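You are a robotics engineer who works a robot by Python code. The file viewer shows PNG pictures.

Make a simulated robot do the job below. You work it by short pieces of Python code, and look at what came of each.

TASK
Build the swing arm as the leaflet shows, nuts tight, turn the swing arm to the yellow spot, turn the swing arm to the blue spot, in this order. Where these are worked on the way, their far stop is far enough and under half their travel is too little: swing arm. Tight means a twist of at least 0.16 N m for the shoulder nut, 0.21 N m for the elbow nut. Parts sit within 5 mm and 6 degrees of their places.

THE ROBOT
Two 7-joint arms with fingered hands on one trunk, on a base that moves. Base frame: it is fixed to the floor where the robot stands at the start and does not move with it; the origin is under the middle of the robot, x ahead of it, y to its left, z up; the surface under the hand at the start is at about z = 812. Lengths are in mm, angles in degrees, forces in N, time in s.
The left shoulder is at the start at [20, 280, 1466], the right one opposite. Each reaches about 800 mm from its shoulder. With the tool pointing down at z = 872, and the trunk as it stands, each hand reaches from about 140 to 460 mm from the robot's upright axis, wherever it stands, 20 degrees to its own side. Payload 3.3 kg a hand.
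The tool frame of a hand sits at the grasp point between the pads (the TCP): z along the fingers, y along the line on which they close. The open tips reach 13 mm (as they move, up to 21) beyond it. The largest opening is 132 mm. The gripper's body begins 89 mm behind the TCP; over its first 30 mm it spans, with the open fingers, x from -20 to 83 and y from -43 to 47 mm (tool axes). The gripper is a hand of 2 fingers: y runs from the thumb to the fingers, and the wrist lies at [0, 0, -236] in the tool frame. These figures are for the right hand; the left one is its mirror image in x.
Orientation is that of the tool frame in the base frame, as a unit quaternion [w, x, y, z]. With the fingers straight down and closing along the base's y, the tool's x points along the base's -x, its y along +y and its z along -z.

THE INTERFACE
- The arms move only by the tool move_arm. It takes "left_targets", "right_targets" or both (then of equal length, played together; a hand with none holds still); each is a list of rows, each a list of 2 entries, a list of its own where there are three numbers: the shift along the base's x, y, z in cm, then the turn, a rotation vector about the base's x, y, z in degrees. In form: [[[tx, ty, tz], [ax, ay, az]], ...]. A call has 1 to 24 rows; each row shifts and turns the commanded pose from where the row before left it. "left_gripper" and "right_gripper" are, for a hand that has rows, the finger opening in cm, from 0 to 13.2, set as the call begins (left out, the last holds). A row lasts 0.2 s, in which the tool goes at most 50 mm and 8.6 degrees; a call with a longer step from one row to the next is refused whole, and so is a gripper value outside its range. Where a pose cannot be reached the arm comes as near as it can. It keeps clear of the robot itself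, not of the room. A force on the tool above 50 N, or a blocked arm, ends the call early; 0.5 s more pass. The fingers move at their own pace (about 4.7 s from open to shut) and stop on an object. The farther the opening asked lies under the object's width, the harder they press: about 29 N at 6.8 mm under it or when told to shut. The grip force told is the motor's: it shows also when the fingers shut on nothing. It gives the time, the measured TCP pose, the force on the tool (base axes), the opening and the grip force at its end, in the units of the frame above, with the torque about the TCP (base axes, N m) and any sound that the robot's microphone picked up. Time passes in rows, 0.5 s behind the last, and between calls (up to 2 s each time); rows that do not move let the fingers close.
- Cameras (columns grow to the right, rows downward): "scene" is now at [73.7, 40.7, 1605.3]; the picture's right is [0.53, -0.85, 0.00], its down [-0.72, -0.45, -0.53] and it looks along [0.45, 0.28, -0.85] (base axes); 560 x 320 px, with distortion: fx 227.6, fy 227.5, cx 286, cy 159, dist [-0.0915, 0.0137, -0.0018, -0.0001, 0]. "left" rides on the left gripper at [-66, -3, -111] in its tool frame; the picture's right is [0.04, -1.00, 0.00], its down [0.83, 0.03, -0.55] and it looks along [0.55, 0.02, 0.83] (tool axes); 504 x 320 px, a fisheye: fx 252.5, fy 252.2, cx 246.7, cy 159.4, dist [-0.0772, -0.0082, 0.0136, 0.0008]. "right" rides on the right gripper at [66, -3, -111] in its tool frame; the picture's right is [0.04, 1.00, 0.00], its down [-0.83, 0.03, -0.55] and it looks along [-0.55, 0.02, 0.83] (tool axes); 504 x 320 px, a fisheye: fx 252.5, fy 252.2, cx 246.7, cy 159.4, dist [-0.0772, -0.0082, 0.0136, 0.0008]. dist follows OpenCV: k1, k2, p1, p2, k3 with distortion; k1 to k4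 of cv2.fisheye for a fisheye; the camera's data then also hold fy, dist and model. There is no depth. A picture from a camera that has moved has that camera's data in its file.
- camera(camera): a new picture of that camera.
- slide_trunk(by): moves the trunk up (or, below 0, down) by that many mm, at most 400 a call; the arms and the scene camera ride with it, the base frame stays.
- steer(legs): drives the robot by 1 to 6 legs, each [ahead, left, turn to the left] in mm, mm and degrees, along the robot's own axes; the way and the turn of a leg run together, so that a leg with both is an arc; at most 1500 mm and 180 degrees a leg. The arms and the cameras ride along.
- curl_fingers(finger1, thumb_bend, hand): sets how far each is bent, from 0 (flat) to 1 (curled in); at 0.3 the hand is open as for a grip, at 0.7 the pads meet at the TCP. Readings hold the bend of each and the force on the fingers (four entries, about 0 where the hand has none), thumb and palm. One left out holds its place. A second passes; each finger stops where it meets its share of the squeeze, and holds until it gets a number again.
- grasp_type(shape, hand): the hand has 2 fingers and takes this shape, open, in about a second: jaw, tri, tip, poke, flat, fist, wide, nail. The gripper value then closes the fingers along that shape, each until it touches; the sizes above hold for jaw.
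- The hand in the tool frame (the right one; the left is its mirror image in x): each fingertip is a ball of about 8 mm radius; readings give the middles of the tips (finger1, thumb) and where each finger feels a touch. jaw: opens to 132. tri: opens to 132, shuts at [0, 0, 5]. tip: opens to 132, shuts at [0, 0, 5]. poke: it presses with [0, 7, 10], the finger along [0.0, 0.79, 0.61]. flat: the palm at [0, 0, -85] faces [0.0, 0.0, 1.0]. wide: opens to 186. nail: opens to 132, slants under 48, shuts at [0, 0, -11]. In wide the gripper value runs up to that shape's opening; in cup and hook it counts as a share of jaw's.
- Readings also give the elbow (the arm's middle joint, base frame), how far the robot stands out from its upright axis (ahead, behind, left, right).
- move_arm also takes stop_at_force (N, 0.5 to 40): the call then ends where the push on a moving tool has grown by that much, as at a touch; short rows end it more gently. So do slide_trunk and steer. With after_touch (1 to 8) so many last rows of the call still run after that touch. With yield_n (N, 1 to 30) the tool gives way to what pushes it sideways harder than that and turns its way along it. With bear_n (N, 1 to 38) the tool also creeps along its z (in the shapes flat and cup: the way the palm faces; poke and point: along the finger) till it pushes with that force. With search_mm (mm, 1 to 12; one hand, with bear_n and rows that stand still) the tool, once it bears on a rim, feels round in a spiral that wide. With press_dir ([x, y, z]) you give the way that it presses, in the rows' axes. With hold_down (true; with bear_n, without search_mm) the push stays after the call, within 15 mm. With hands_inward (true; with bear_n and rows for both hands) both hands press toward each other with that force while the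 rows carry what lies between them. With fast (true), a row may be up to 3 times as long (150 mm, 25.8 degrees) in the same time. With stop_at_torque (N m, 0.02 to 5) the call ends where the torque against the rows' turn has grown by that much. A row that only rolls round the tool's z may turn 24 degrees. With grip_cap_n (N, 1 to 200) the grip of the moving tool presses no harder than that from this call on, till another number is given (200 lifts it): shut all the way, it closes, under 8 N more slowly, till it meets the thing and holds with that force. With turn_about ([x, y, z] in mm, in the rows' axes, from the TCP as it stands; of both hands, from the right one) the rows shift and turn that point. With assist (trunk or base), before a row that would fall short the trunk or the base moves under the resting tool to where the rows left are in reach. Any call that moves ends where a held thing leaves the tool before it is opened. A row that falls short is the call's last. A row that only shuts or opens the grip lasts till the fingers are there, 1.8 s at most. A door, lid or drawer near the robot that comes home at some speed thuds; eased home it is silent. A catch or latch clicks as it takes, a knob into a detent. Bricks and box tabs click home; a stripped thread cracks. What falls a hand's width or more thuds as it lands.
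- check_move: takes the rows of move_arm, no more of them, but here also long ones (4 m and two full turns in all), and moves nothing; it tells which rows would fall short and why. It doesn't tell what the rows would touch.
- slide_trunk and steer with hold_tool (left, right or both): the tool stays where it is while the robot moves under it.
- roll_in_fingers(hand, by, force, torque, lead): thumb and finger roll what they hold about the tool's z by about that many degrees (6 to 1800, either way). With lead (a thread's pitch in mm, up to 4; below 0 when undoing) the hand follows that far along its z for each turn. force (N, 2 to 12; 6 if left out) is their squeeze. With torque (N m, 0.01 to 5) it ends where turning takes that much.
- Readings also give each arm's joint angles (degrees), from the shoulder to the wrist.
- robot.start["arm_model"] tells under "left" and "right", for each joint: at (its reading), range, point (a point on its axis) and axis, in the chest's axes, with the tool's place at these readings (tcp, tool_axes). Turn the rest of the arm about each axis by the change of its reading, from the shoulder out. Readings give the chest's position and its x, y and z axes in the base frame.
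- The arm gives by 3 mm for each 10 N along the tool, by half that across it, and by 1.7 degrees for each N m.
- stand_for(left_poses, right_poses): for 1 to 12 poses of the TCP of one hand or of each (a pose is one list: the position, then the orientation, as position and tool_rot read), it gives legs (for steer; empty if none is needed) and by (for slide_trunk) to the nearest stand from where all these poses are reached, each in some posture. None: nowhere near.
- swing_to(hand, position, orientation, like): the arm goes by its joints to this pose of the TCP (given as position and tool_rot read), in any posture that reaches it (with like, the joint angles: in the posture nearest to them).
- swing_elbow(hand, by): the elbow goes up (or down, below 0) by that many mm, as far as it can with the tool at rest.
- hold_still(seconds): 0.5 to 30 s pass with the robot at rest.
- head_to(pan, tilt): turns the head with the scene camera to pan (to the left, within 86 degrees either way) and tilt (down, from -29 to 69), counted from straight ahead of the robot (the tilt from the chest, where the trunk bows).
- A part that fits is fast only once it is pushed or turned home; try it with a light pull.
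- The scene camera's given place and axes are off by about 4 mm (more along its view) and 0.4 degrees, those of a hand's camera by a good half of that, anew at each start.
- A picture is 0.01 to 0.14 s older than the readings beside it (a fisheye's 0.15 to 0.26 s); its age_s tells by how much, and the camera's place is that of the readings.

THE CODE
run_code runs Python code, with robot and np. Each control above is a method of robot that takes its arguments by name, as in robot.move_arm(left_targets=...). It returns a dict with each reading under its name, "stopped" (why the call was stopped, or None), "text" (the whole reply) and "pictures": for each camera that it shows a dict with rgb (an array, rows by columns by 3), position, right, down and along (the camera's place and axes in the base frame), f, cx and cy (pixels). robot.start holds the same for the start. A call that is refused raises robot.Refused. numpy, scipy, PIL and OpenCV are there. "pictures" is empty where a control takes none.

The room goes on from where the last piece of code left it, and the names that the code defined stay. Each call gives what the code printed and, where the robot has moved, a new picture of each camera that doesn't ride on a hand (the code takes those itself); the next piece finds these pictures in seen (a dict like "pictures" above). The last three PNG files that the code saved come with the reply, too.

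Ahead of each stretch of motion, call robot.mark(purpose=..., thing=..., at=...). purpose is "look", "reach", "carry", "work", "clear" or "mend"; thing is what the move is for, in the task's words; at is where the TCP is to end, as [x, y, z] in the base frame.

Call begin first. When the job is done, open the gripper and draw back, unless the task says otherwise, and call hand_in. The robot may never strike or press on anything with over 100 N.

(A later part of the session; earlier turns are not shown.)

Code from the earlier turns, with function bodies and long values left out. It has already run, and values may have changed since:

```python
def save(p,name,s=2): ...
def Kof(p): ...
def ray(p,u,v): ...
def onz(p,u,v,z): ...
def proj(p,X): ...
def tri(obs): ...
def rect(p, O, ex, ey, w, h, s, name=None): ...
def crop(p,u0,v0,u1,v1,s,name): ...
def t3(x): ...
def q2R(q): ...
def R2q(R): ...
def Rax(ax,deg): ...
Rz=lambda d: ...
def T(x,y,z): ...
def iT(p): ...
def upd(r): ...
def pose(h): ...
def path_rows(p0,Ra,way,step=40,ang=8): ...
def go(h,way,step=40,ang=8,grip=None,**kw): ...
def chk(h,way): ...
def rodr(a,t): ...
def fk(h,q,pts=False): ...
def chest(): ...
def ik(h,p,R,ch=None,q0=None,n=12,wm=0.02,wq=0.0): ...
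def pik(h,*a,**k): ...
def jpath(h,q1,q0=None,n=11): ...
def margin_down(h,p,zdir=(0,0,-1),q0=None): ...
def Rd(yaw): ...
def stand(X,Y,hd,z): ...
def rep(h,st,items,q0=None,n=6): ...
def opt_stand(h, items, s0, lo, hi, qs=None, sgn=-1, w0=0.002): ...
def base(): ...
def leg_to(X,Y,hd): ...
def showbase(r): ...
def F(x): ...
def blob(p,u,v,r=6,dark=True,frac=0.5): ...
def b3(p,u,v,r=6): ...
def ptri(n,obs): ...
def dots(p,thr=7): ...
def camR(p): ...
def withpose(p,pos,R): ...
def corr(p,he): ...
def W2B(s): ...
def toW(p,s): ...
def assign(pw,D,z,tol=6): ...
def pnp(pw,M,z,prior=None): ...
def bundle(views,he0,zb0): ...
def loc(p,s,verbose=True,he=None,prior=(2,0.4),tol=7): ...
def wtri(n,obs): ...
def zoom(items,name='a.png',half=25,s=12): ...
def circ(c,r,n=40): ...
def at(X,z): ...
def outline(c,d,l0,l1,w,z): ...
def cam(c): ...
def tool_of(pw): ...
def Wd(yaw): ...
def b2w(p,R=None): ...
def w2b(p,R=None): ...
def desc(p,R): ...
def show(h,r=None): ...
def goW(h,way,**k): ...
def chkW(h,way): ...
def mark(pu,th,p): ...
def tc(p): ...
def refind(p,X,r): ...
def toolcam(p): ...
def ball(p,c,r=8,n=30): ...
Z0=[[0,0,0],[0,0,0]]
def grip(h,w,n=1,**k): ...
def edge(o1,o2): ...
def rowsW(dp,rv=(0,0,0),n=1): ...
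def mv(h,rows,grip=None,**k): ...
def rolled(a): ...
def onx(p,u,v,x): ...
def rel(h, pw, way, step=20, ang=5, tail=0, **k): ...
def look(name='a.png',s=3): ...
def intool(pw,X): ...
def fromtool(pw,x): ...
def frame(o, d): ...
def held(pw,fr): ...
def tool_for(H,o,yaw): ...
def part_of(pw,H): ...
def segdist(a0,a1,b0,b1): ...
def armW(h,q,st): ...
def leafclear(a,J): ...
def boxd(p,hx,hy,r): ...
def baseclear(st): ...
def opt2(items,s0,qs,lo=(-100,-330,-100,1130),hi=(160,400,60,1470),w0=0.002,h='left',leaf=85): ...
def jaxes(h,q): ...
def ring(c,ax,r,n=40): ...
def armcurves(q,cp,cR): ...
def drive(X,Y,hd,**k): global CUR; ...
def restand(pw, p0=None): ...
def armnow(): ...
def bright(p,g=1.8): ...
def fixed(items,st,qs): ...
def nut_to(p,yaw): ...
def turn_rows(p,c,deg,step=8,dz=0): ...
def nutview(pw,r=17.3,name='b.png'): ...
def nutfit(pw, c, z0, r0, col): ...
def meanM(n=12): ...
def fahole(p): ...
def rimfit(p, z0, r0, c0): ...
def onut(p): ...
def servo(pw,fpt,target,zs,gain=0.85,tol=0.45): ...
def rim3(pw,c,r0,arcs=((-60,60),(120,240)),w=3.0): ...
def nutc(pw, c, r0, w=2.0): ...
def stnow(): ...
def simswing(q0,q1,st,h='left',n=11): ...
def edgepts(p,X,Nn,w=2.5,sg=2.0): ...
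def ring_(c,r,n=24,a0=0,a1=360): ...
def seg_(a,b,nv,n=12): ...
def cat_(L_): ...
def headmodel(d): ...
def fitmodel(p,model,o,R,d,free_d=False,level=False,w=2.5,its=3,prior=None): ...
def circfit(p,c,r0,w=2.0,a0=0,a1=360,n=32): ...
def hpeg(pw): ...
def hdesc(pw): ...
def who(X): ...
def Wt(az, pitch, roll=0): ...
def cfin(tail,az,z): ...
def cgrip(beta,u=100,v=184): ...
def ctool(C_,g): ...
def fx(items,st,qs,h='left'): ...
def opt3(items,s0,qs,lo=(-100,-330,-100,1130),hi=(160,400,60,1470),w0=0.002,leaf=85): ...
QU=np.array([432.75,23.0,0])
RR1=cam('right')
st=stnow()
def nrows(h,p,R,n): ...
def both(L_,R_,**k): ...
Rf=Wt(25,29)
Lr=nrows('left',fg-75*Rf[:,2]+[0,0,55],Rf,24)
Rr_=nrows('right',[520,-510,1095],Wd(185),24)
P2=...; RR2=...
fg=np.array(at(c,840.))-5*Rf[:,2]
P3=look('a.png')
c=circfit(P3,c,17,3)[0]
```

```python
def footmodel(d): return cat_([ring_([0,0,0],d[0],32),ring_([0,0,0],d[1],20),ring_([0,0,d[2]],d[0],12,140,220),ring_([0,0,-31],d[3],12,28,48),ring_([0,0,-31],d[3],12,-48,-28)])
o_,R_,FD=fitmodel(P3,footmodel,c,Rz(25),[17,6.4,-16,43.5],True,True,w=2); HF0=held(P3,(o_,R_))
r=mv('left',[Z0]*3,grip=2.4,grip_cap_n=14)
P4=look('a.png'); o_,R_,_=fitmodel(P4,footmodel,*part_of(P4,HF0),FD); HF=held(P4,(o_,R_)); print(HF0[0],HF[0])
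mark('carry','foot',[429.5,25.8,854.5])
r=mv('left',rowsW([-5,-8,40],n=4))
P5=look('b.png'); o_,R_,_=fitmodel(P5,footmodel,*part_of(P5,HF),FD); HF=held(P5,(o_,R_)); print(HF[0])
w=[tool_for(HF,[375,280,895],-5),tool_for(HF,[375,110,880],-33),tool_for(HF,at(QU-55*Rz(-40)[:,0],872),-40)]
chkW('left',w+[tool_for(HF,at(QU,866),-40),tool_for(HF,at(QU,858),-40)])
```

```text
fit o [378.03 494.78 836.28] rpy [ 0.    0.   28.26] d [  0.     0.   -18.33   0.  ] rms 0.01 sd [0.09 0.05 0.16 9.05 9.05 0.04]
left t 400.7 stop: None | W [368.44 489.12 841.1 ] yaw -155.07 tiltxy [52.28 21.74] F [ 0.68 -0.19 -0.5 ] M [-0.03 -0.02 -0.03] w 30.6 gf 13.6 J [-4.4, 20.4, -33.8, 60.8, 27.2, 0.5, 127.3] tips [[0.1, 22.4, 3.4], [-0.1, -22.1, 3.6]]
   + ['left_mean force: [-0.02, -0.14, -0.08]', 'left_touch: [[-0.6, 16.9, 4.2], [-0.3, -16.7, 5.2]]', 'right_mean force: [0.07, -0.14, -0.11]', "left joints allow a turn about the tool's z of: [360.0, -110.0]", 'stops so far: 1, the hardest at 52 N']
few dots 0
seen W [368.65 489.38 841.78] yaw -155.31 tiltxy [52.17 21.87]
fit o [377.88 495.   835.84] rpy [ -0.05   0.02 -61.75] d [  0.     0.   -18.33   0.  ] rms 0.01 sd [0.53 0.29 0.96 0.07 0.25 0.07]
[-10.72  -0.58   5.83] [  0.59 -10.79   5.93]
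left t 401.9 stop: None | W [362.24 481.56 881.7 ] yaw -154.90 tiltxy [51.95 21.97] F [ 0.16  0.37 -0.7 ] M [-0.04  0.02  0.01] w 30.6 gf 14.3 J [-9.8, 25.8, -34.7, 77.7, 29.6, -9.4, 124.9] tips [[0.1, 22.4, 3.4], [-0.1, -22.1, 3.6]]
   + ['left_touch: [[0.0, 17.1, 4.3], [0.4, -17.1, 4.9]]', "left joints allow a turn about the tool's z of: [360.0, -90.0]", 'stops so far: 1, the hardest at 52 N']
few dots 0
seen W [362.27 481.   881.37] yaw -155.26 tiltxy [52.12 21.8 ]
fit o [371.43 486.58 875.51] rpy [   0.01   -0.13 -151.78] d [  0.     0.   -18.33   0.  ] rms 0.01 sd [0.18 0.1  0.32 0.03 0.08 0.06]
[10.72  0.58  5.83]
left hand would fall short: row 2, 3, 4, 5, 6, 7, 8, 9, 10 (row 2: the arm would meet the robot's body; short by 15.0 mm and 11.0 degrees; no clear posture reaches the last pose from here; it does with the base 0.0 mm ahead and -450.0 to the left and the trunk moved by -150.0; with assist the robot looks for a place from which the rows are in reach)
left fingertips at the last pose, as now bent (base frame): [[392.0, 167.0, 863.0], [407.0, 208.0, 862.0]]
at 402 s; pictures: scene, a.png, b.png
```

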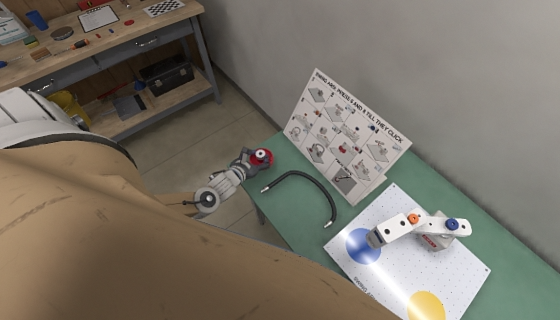

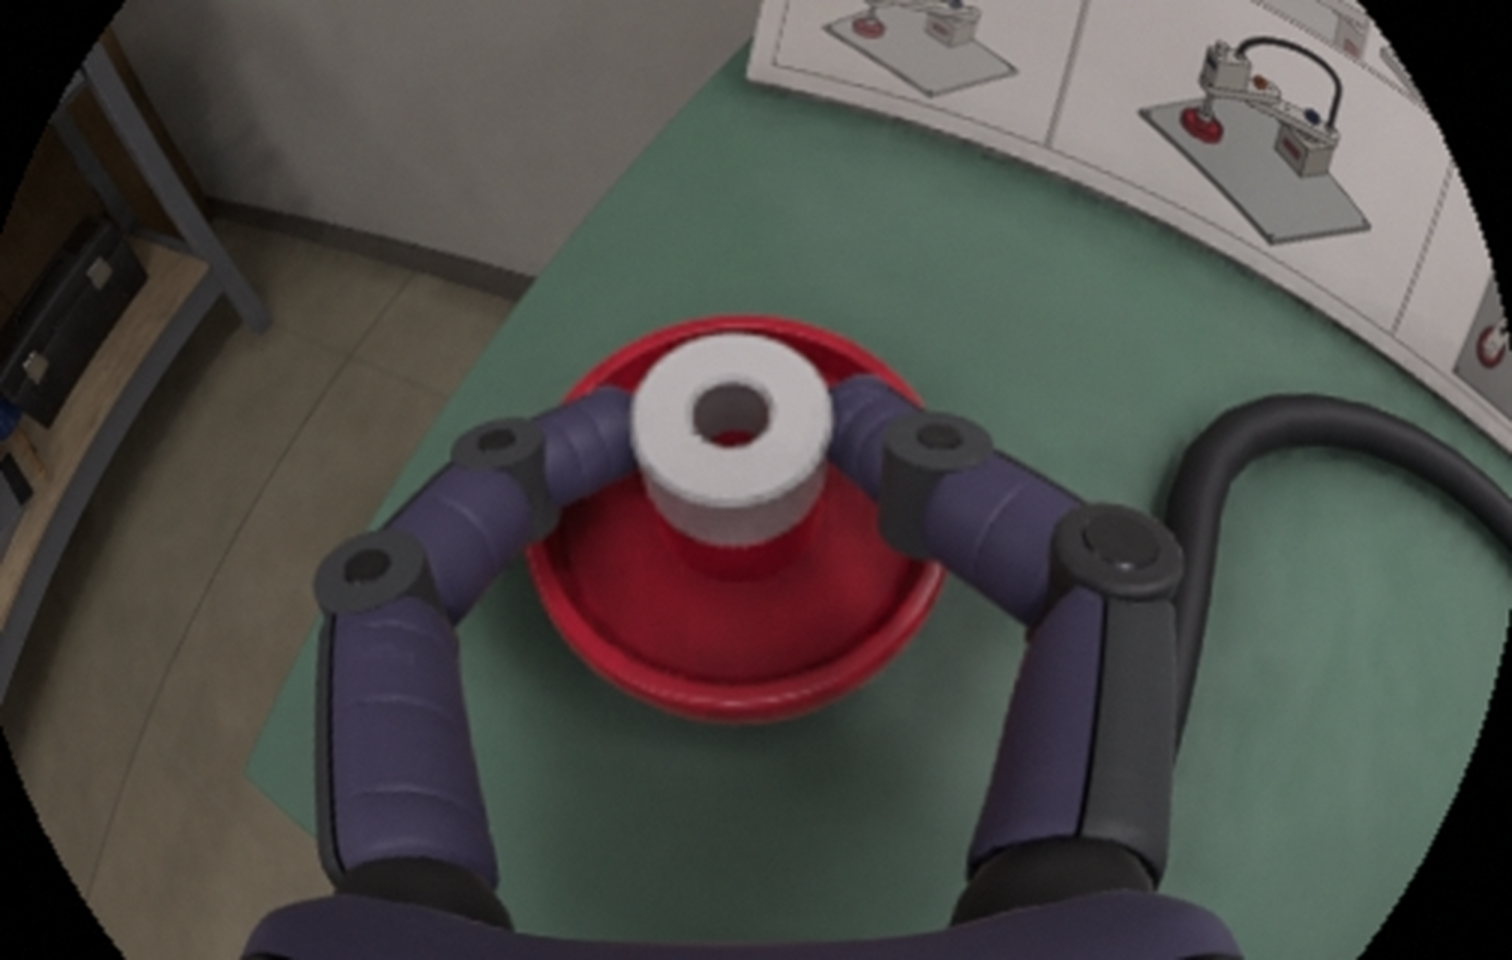

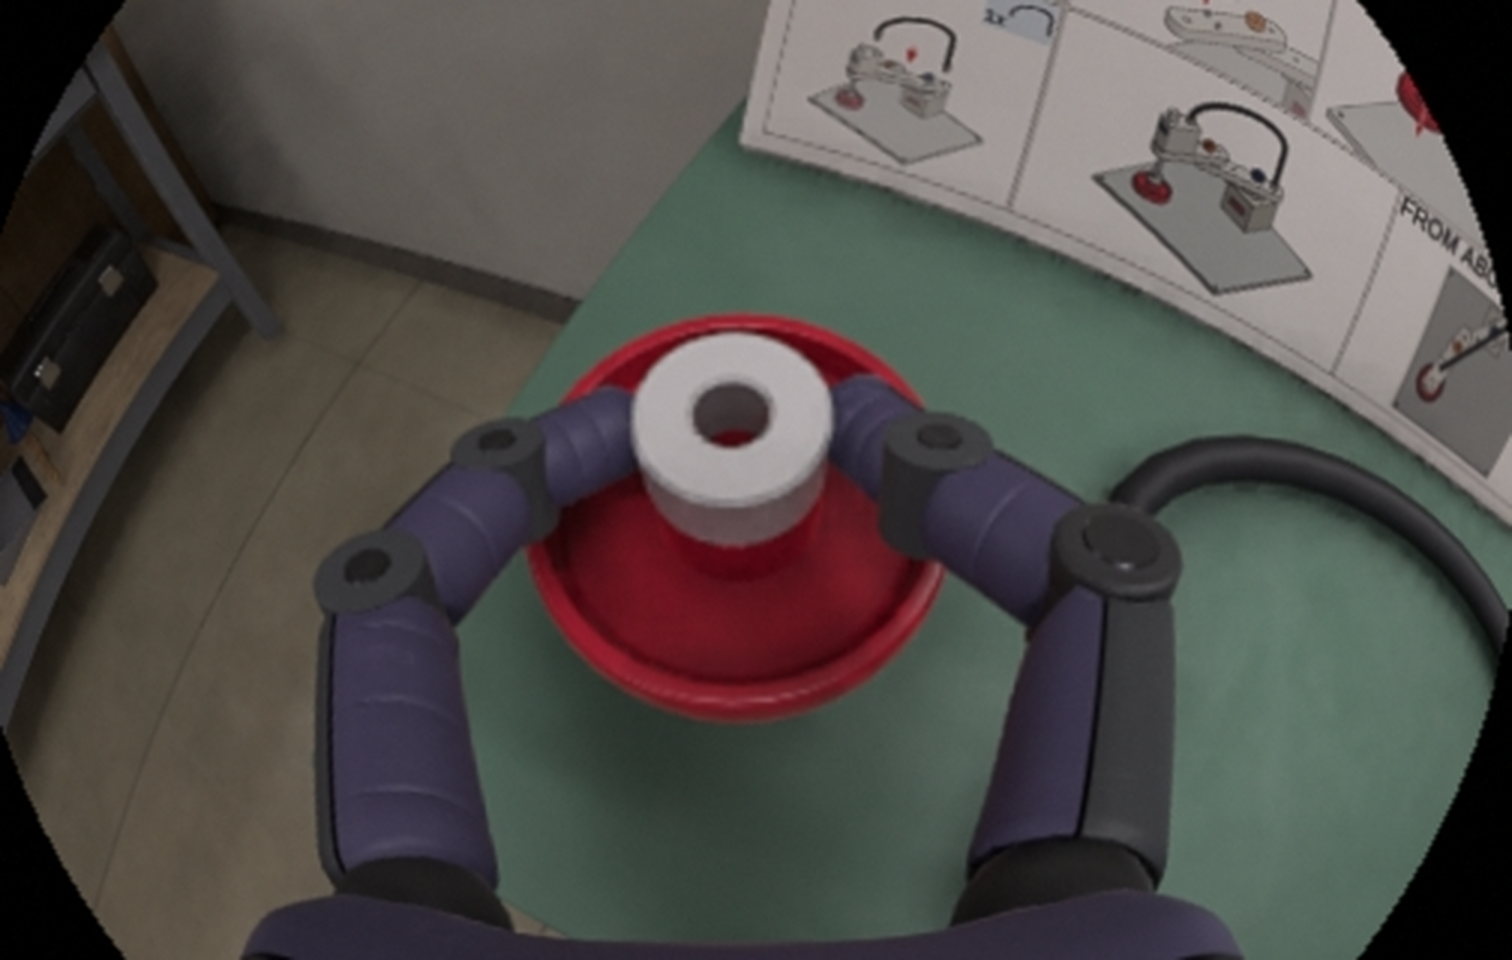

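```python
c1=circfit(P4,[371.5,491,848],17);c2=circfit(P4,[371.5,491,848],6.4);print(c1,c2)
HF=held(P4,((c1[0]+c2[0])/2,Rz(24.7))); print(HF[0])
o_,R_=part_of(P5,HF); print(o_,circfit(P5,o_,17),circfit(P5,o_,6.4))
w=[tool_for(HF,[375,280,895],-5),tool_for(HF,[375,110,880],-36),tool_for(HF,at(QU-55*Rz(-42)[:,0],872),-42)]
chkW('left',w+[tool_for(HF,at(QU,866),-42),tool_for(HF,at(QU,858),-42)])
```

```text
(array([370.79, 490.48, 848.  ]), np.float64(17.04), np.float64(0.19)) (array([370.65, 490.43, 848.  ]), np.float64(6.47), np.float64(0.16))
[-2.32 -0.11 -6.22]
[364.35 482.09 887.58] (array([364.48, 482.06, 887.58]), np.float64(17.06), np.float64(0.17)) (array([364.3 , 482.02, 887.58]), np.float64(6.46), np.float64(0.13))
every row is in reach
left fingertips at the last pose, as now bent (base frame): [[401.0, 209.0, 851.0], [387.0, 167.0, 850.0]]
at 402 s; pictures: scene
```

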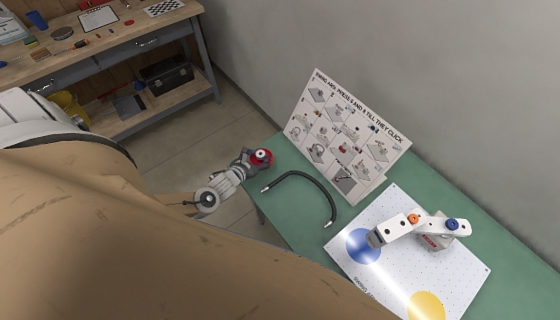

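```python
r=goW('left',w,step=22,ang=4);r=mv('left',[Z0]);armnow()
P6=look('a.png');o_,R_=part_of(P6,HF); print(o_,circfit(P6,o_,17),circfit(P6,o_,6.4))
```

```text
left t 406.6 stop: None | W [389.12  59.83 865.9 ] yaw 137.70 tiltxy [ 41.02 -35.53] F [-0.29  0.34 -1.3 ] M [-0.02 -0.04 -0.05] w 30.5 gf 13.8 J [7.7, 10.5, -65.6, 65.6, -0.9, 1.8, 102.1] tips [[0.1, 22.4, 3.4], [-0.1, -22.1, 3.6]]
   + ['left_touch: [[-0.4, 16.6, 3.9], [0.4, -16.9, 5.8]]', "left joints allow a turn about the tool's z of: [330.0, -110.0]", 'stops so far: 1, the hardest at 52 N']
left t 406.9 stop: None | W [388.41  61.23 865.7 ] yaw 137.76 tiltxy [ 40.94 -35.48] F [ 0.03  0.32 -2.2 ] M [-0.   -0.01  0.03] w 30.2 gf 14.1 J [7.7, 10.6, -65.6, 65.7, -0.9, 1.7, 102.1] tips [[0.0, 21.8, 5.5], [-0.1, -22.1, 3.6]]
   + ['left_mean force: [0.19, 0.05, -0.91]', 'left_touch: [[-0.1, 16.3, 4.4], [0.1, -15.7, 4.5]]', 'right_mean force: [-0.06, -0.04, 0.32]', "left joints allow a turn about the tool's z of: [330.0, -110.0]", 'stops so far: 1, the hardest at 52 N']
shoulder [  22.  286. 1429.] elbow [  61.  330. 1142.] j5 [ 185.  234. 1019.] j6 [231. 194. 983.] leaf [608. 479. 438. 365.]
dots 99 rms 0.09 dpos [-0.9   0.9  -1.66] drotW [ 0.07 -0.27  0.48] sd [0.12 0.12 0.08 0.03 0.02 0.01]
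seen W [389.    60.92 864.8 ] yaw 137.84 tiltxy [ 41.39 -35.14]
[390.76  59.46 871.04] (array([391.65,  59.27, 871.04]), np.float64(16.73), np.float64(0.3)) (array([390.94,  59.78, 871.04]), np.float64(6.56), np.float64(0.15))
at 407 s; pictures: scene, a.png
```

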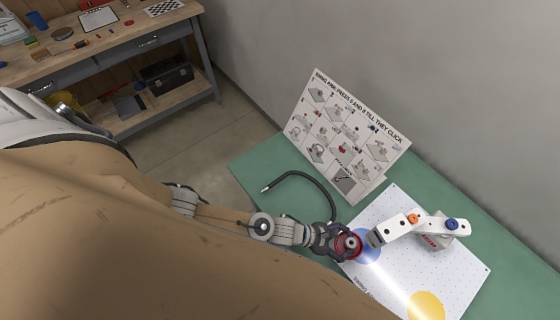

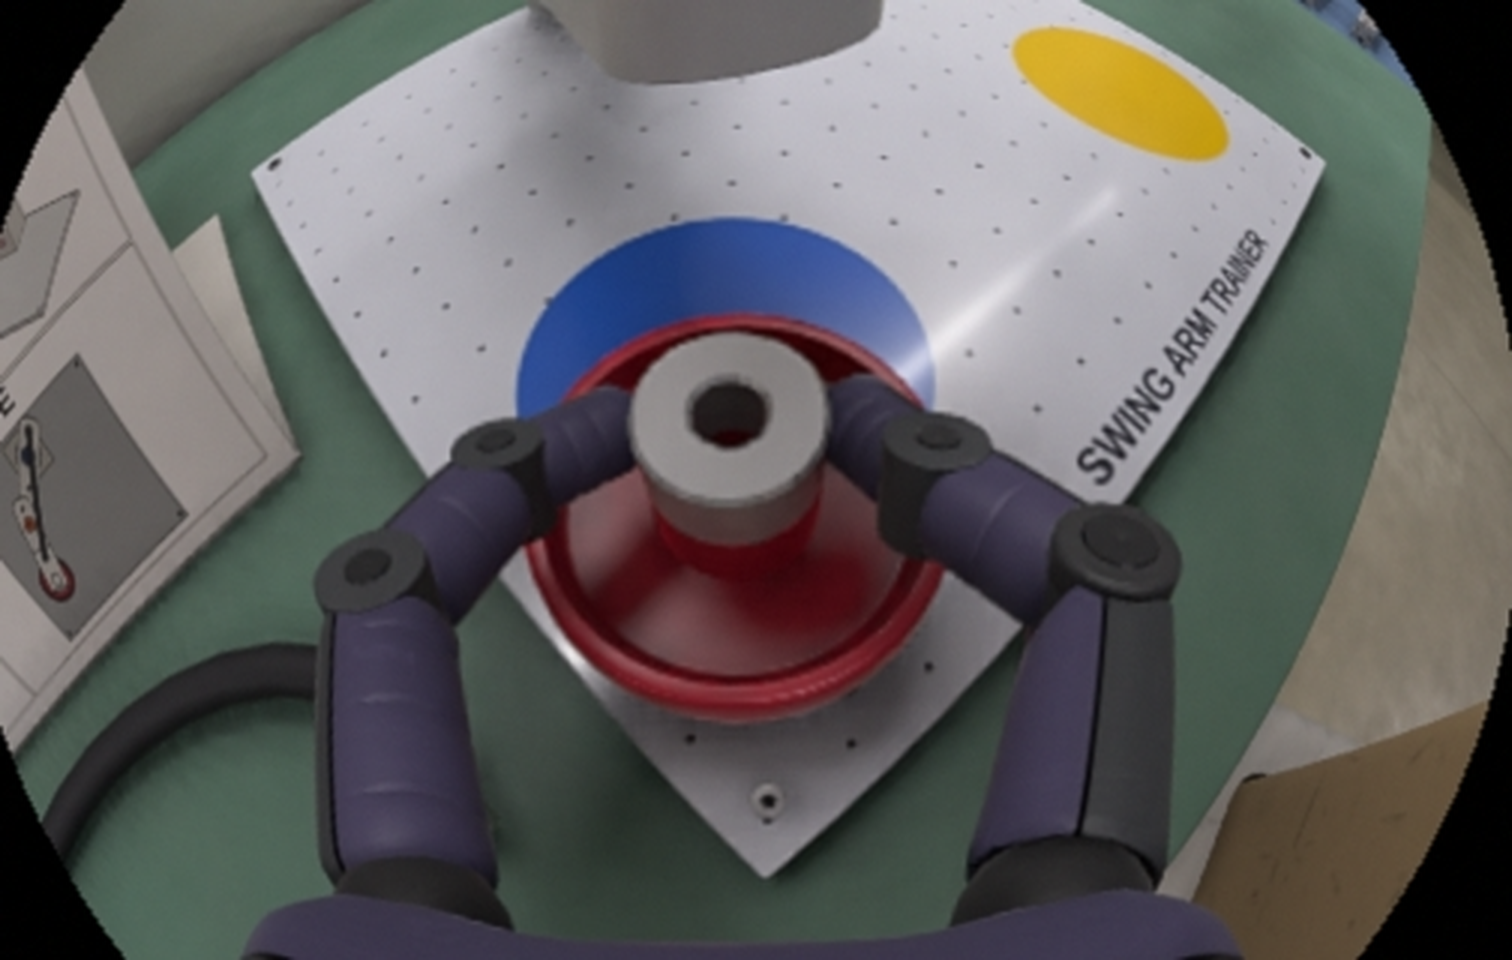

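```python
restand(P6)
def fpos(pw): o,R=part_of(pw,HF); return circfit(pw,o,6.5,1.5)[0]
r=rel('left',P6,[tool_for(HF,at(QU-2*Rz(-42)[:,0],865),-42)],step=9,tail=2,stop_at_force=4)
P7=look('a.png'); print(fpos(P7))
P8=servo(P7,fpos,QU,[863.5,862.5,862],tol=0.4)
```

```text
ST 6 [ 1.95 -1.09  0.1 ]
left t 409.6 stop: None | W [431.34  24.69 859.5 ] yaw 138.43 tiltxy [ 41.16 -35.03] F [ 0.29 -0.34 -0.3 ] M [ 0.   -0.02  0.01] w 30.2 gf 13.8 J [13.1, -0.8, -64.9, 49.9, -2.1, 4.6, 101.6] tips [[0.0, 21.8, 5.5], [-0.1, -22.1, 3.6]]
   + ['left_mean force: [-0.1, 0.03, -1.51]', 'left_touch: [[0.1, 17.2, 3.7], [-0.6, -16.6, 5.1]]', 'right_mean force: [-0.06, -0.11, 0.17]', "left joints allow a turn about the tool's z of: [340.0, -80.0]", 'stops so far: 1, the hardest at 52 N']
dots 71 rms 0.10 dpos [-1.35  0.68 -2.07] drotW [ 0.12 -0.07  0.1 ] sd [0.1  0.12 0.06 0.03 0.02 0.01]
seen W [429.77  26.03 857.58] yaw 138.01 tiltxy [ 41.14 -35.01]
[432.28  24.82 863.8 ]
  -> [433.62  24.16 863.77] F [0.0, -0.2, -1.6]
  -> [432.    22.72 862.18] F [0.7, 0.1, -0.6]
  -> [431.91  23.4  862.69] F [-0.9, -0.1, -1.2]
at 412 s; pictures: scene, a.png
```

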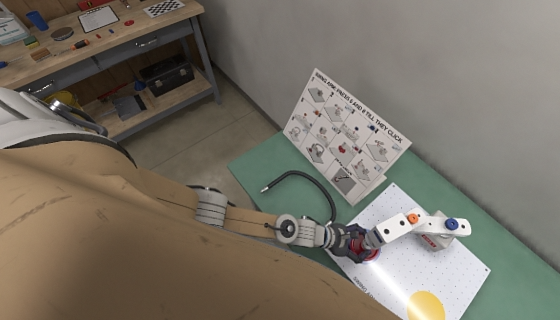

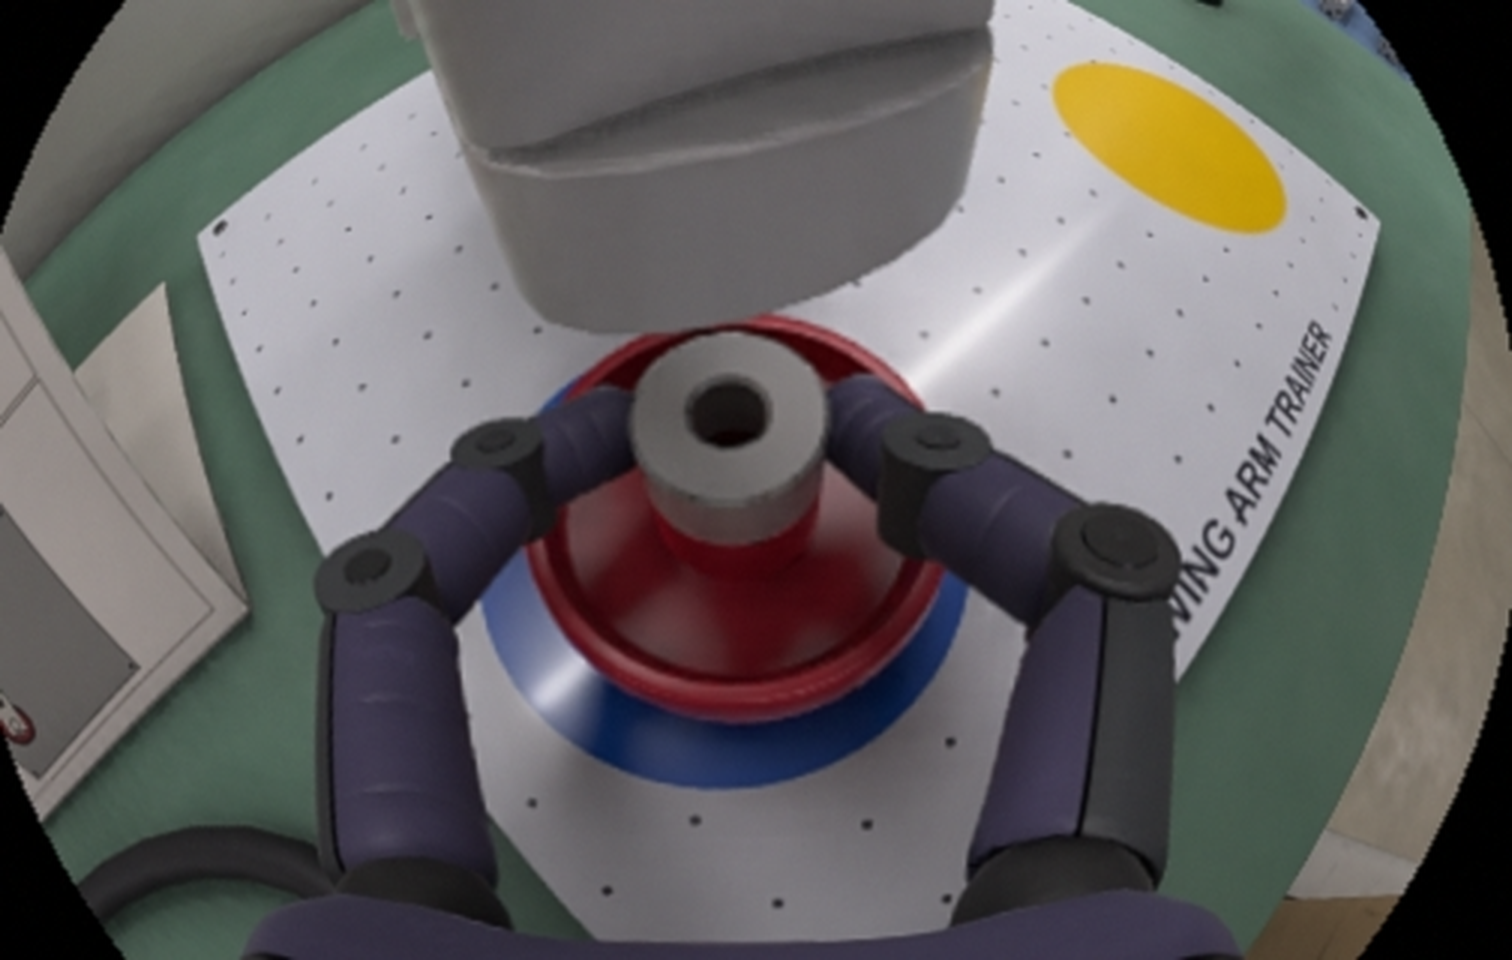

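```python
e=np.array(at(QU,859.6))-fpos(P8); print(e)
r=mv('left',rowsW(e*[1,1,0.3])+rowsW(e*[0,0,0.7],n=2)+[Z0]*2)
P9=look('a.png'); print(fpos(P9), circfit(P9,at(QU,860),6.5,1.5))
def hcurves(q,yaw,z):
    R=Rz(yaw); return [np.array(at(q,z))+np.array([[-17.9,-18,0],[-17.9,18,0]]*1)@R.T, np.array(at(q,z))+np.linspace([-12,24.9,0],[62,24.9,0],10)@R.T,np.array(at(q,z))+np.linspace([-17.9,-18,0],[-17.9,18,0],10)@R.T]
zoom([(P9,235,75,hcurves(QU,-15,938.4)[1:]+hcurves(QU,-15,918.6)[1:2]+[circ(at(QU,860),6.5)])],'b.png',110,6)
```

```text
[ 0.84 -0.4  -3.09]
left t 413.0 stop: None | W [431.16  23.24 853.4 ] yaw 138.43 tiltxy [ 41.16 -35.03] F [ 0.76  0.   -1.1 ] M [0.   0.01 0.  ] w 30.2 gf 14.2 J [13.4, -2.3, -64.9, 46.4, -2.0, 6.5, 101.2] tips [[0.0, 21.8, 5.5], [-0.1, -22.1, 3.6]]
   + ['left_mean force: [-0.16, 0.29, -0.97]', 'left_touch: [[0.2, 17.0, 4.4], [0.4, -16.2, 4.3]]', 'right_mean force: [0.12, -0.21, 0.16]', "left joints allow a turn about the tool's z of: [160.0, -70.0]", 'stops so far: 1, the hardest at 52 N']
dots 72 rms 0.09 dpos [-0.33  1.42 -1.42] drotW [ 0.01 -0.23  0.06] sd [0.07 0.11 0.06 0.03 0.02 0.01]
seen W [430.97  23.58 853.05] yaw 138.05 tiltxy [ 41.12 -35.04]
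[433.33  22.36 859.26] (array([432.98,  22.64, 860.  ]), np.float64(6.81), np.float64(0.36))
at 413 s; pictures: scene, a.png, b.png
```

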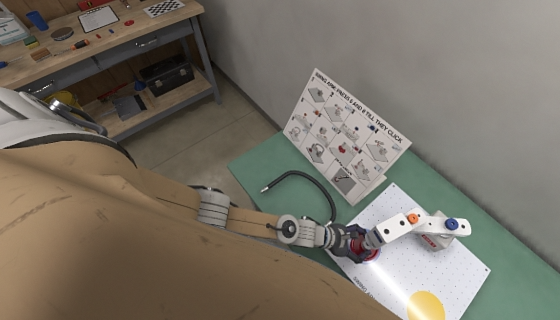

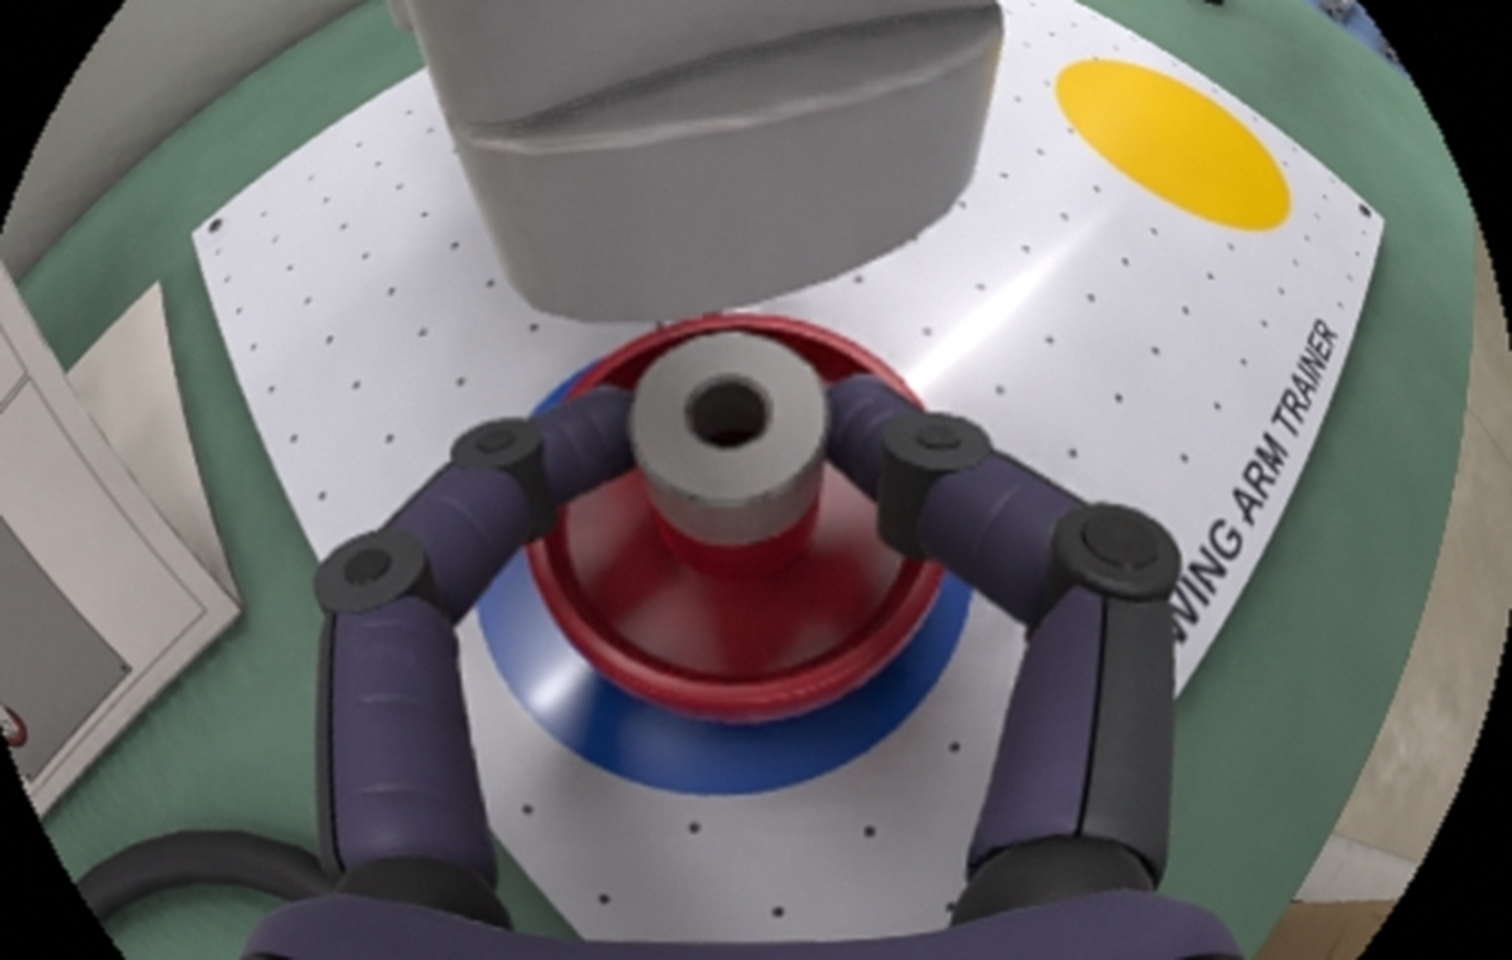

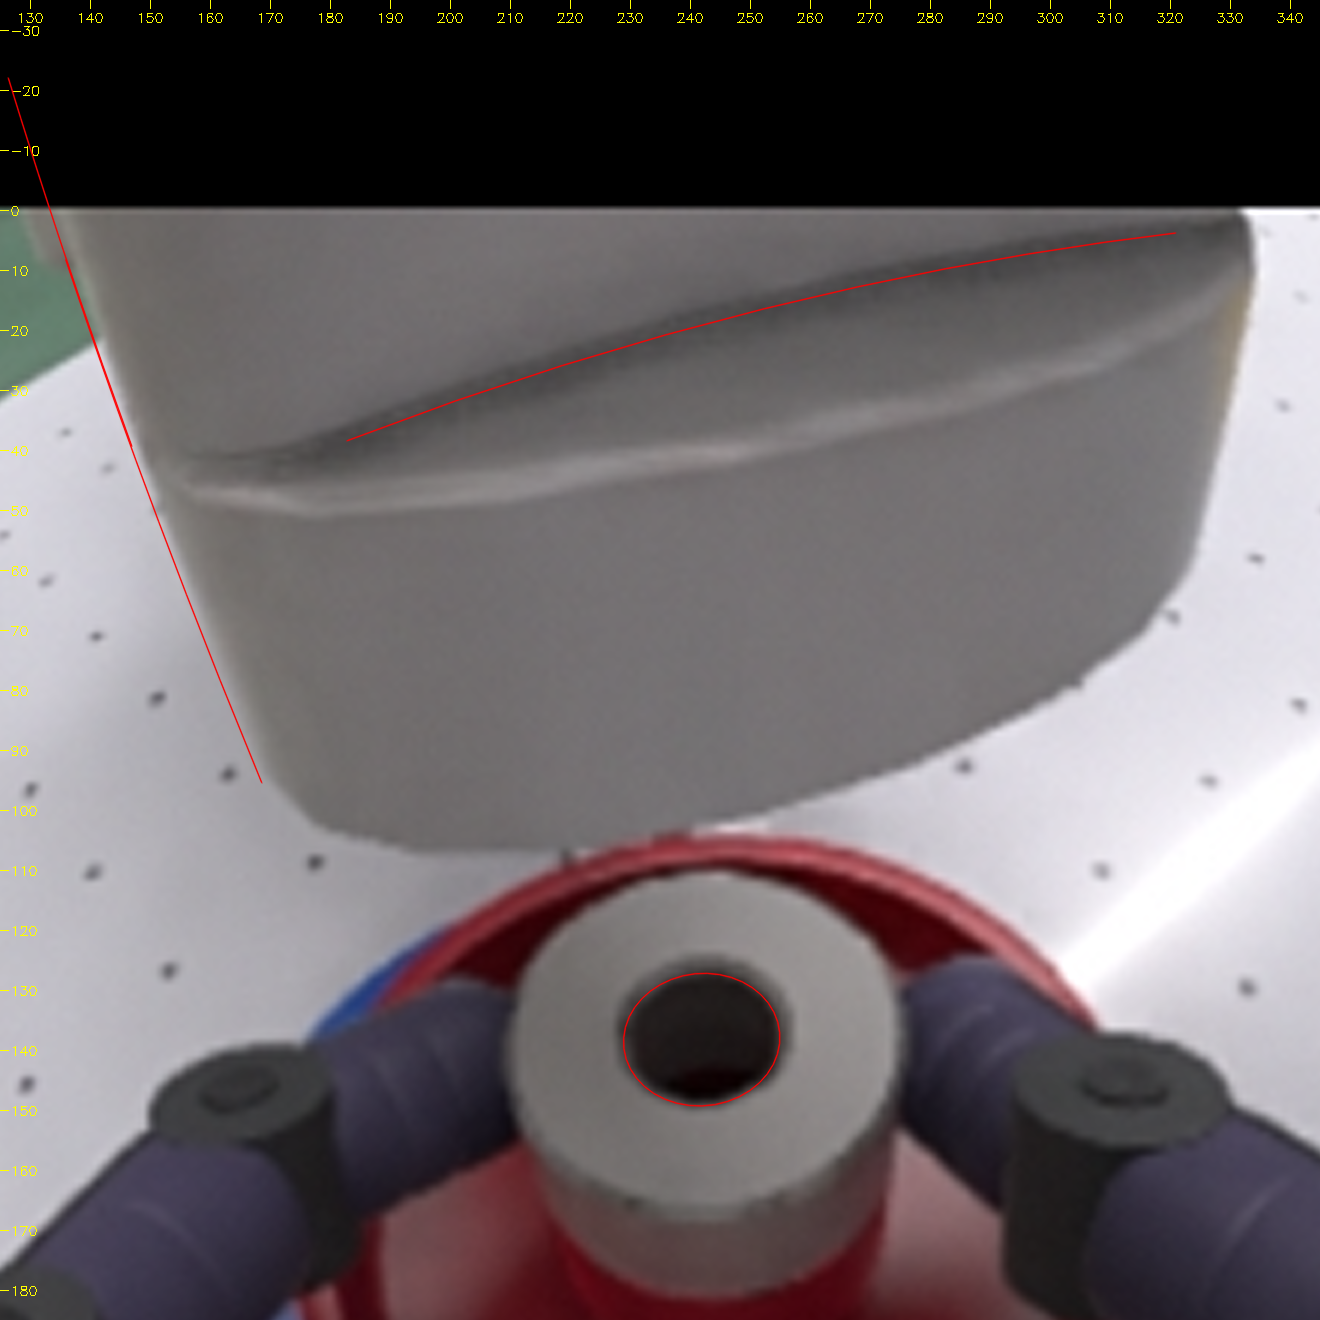

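```python
r=mv('left',rowsW([0,0,-0.6])+[Z0])
Lv=np.array(at(QU-80*Rz(-42)[:,0],975.))
mark('clear','foot',Lv)
r=mv('left',[Z0]*2,grip=5.0)
P10=look('b.png'); print(circfit(P10,at(QU,859.6),6.5,1.5),circfit(P10,at(QU,859.6),17,1.5))
```

```text
left t 413.5 stop: None | W [431.53  23.09 853.2 ] yaw 138.43 tiltxy [ 41.16 -35.03] F [-0.85  0.03  0.6 ] M [ 0.01 -0.    0.  ] w 30.2 gf 14.1 J [13.5, -2.5, -64.8, 46.1, -2.0, 6.7, 101.2] tips [[0.0, 21.8, 5.5], [-0.1, -22.1, 3.6]]
   + ['left_touch: [[1.0, 16.3, 4.4], [-0.1, -16.0, 4.6]]', "left joints allow a turn about the tool's z of: [160.0, -60.0]", 'stops so far: 1, the hardest at 52 N']
left t 414.7 stop: None | W [431.61  23.27 852.9 ] yaw 138.43 tiltxy [ 41.16 -35.03] F [-0.51 -1.2  -0.1 ] M [ 0.01 -0.02  0.  ] w 50.1 gf 0.1 J [13.6, -2.5, -64.8, 46.0, -2.0, 6.7, 101.2] tips [[0.3, 33.4, 5.1], [-0.3, -34.5, 3.9]]
   + ['left_mean force: [-0.05, -0.02, 0.37]', 'right_mean force: [0.42, -0.06, -0.05]', "left joints allow a turn about the tool's z of: [160.0, -60.0]", 'stops so far: 1, the hardest at 52 N']
dots 72 rms 0.08 dpos [-0.59  1.86 -1.95] drotW [ 0.04 -0.22  0.06] sd [0.08 0.11 0.06 0.03 0.02 0.01]
seen W [431.18  24.03 851.96] yaw 138.03 tiltxy [ 41.12 -35.  ]
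(array([432.69,  22.85, 859.6 ]), np.float64(6.5), np.float64(0.28)) (array([433.31,  22.85, 859.6 ]), np.float64(16.77), np.float64(0.48))
at 415 s; pictures: scene, b.png
```

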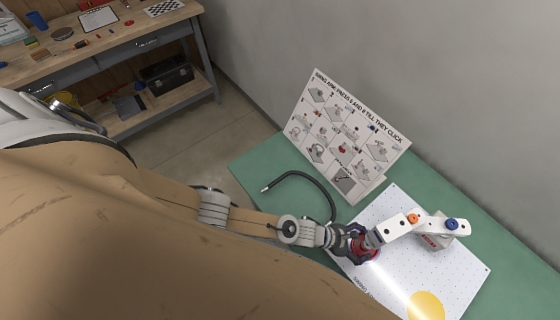

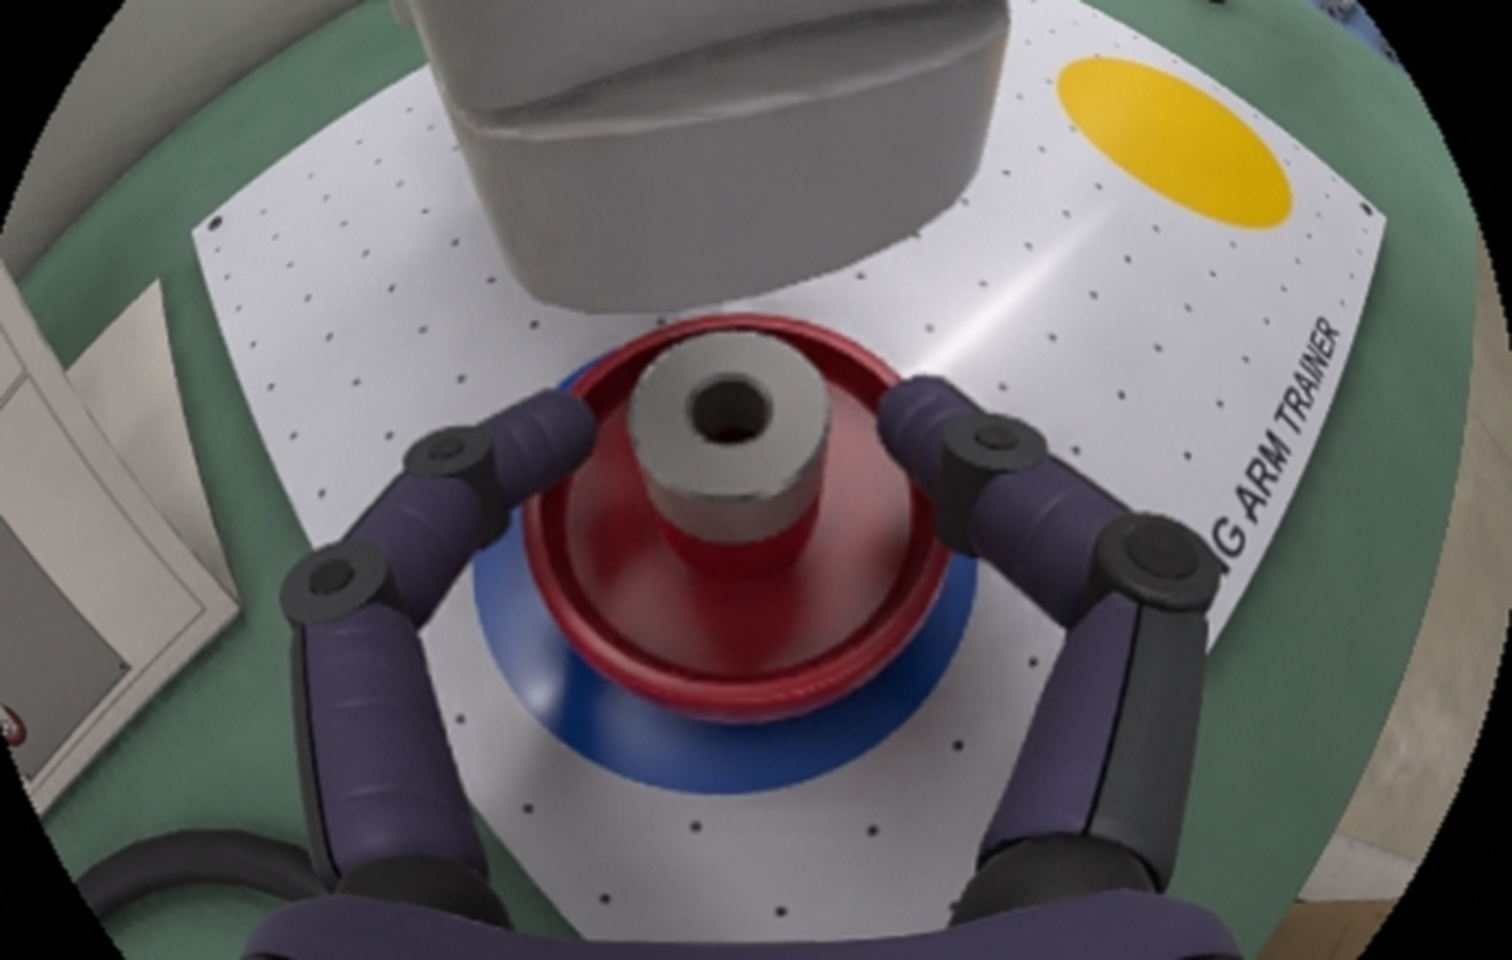

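```python
p0,Ra=tool_of(P10)
r=rel('left',P10,[(p0-65*Ra[:,2],Ra),(Lv+[-8,12,-15],Wt(-46,24))],step=17,tail=1)
P11=look('a.png'); print(circfit(P11,at(QU,859.6),6.5,1.5),circfit(P11,at(QU,1008.4),6.8,2))
def locR(p,he=np.zeros(6),verbose=True): return loc(p,p['stand'],verbose,he=he,prior=(3,0.5))
RR2w=locR(RR2); RR1w=locR(RR1)
def toolcamR(p): return withpose(p,p['Rt'].T@(p['position']-p['tcp']),p['Rt'].T@camR(p))
pt=toolcamR(RR2); print(pt['position'],RR2['tips'])
zoom([(pt,195,135,[ball(pt,RR2['tips'][1],8)]),(pt,300,140,[ball(pt,RR2['tips'][0],8)]),(pt,248,92)],'b.png',25,10)
```

```text
left t 417.1 stop: None | W [364.74  84.95 962.6 ] yaw 134.69 tiltxy [ 39.01 -41.59] F [-0.44  0.51 -0.2 ] M [-0.01 -0.01  0.02] w 50.6 gf 0.0 J [6.3, 27.2, -63.4, 95.7, -7.2, -6.3, 107.2] tips [[0.3, 33.4, 5.1], [-0.3, -34.5, 3.9]]
   + ["left joints allow a turn about the tool's z of: [320.0, -100.0]", 'stops so far: 1, the hardest at 52 N']
dots 82 rms 0.15 dpos [-0.1   0.45 -1.64] drotW [ 0.07 -0.12  0.15] sd [0.17 0.26 0.14 0.04 0.03 0.02]
seen W [364.45  87.27 960.66] yaw 134.21 tiltxy [ 39.18 -41.38]
(array([432.89,  22.84, 859.6 ]), np.float64(6.2), np.float64(0.14)) (array([-254.11, 1072.09, 1008.4 ]), np.float64(1246.71), np.float64(0.37))
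dots 73 rms 0.10 dpos [0.77 2.82 2.19] drotW [ 0.01 -0.21  0.12] sd [0.36 0.53 0.45 0.06 0.06 0.04]
dots 19 rms 0.17 dpos [ 1.94 -1.1   4.8 ] drotW [ 0.22  0.01 -0.42] sd [1.81 2.77 1.33 0.24 0.14 0.12]
[  66.79   -2.48 -112.01] [[  0.5  30.3   5.5]
 [  0.6 -29.8   5.2]]
at 417 s; pictures: scene, a.png, b.png
```

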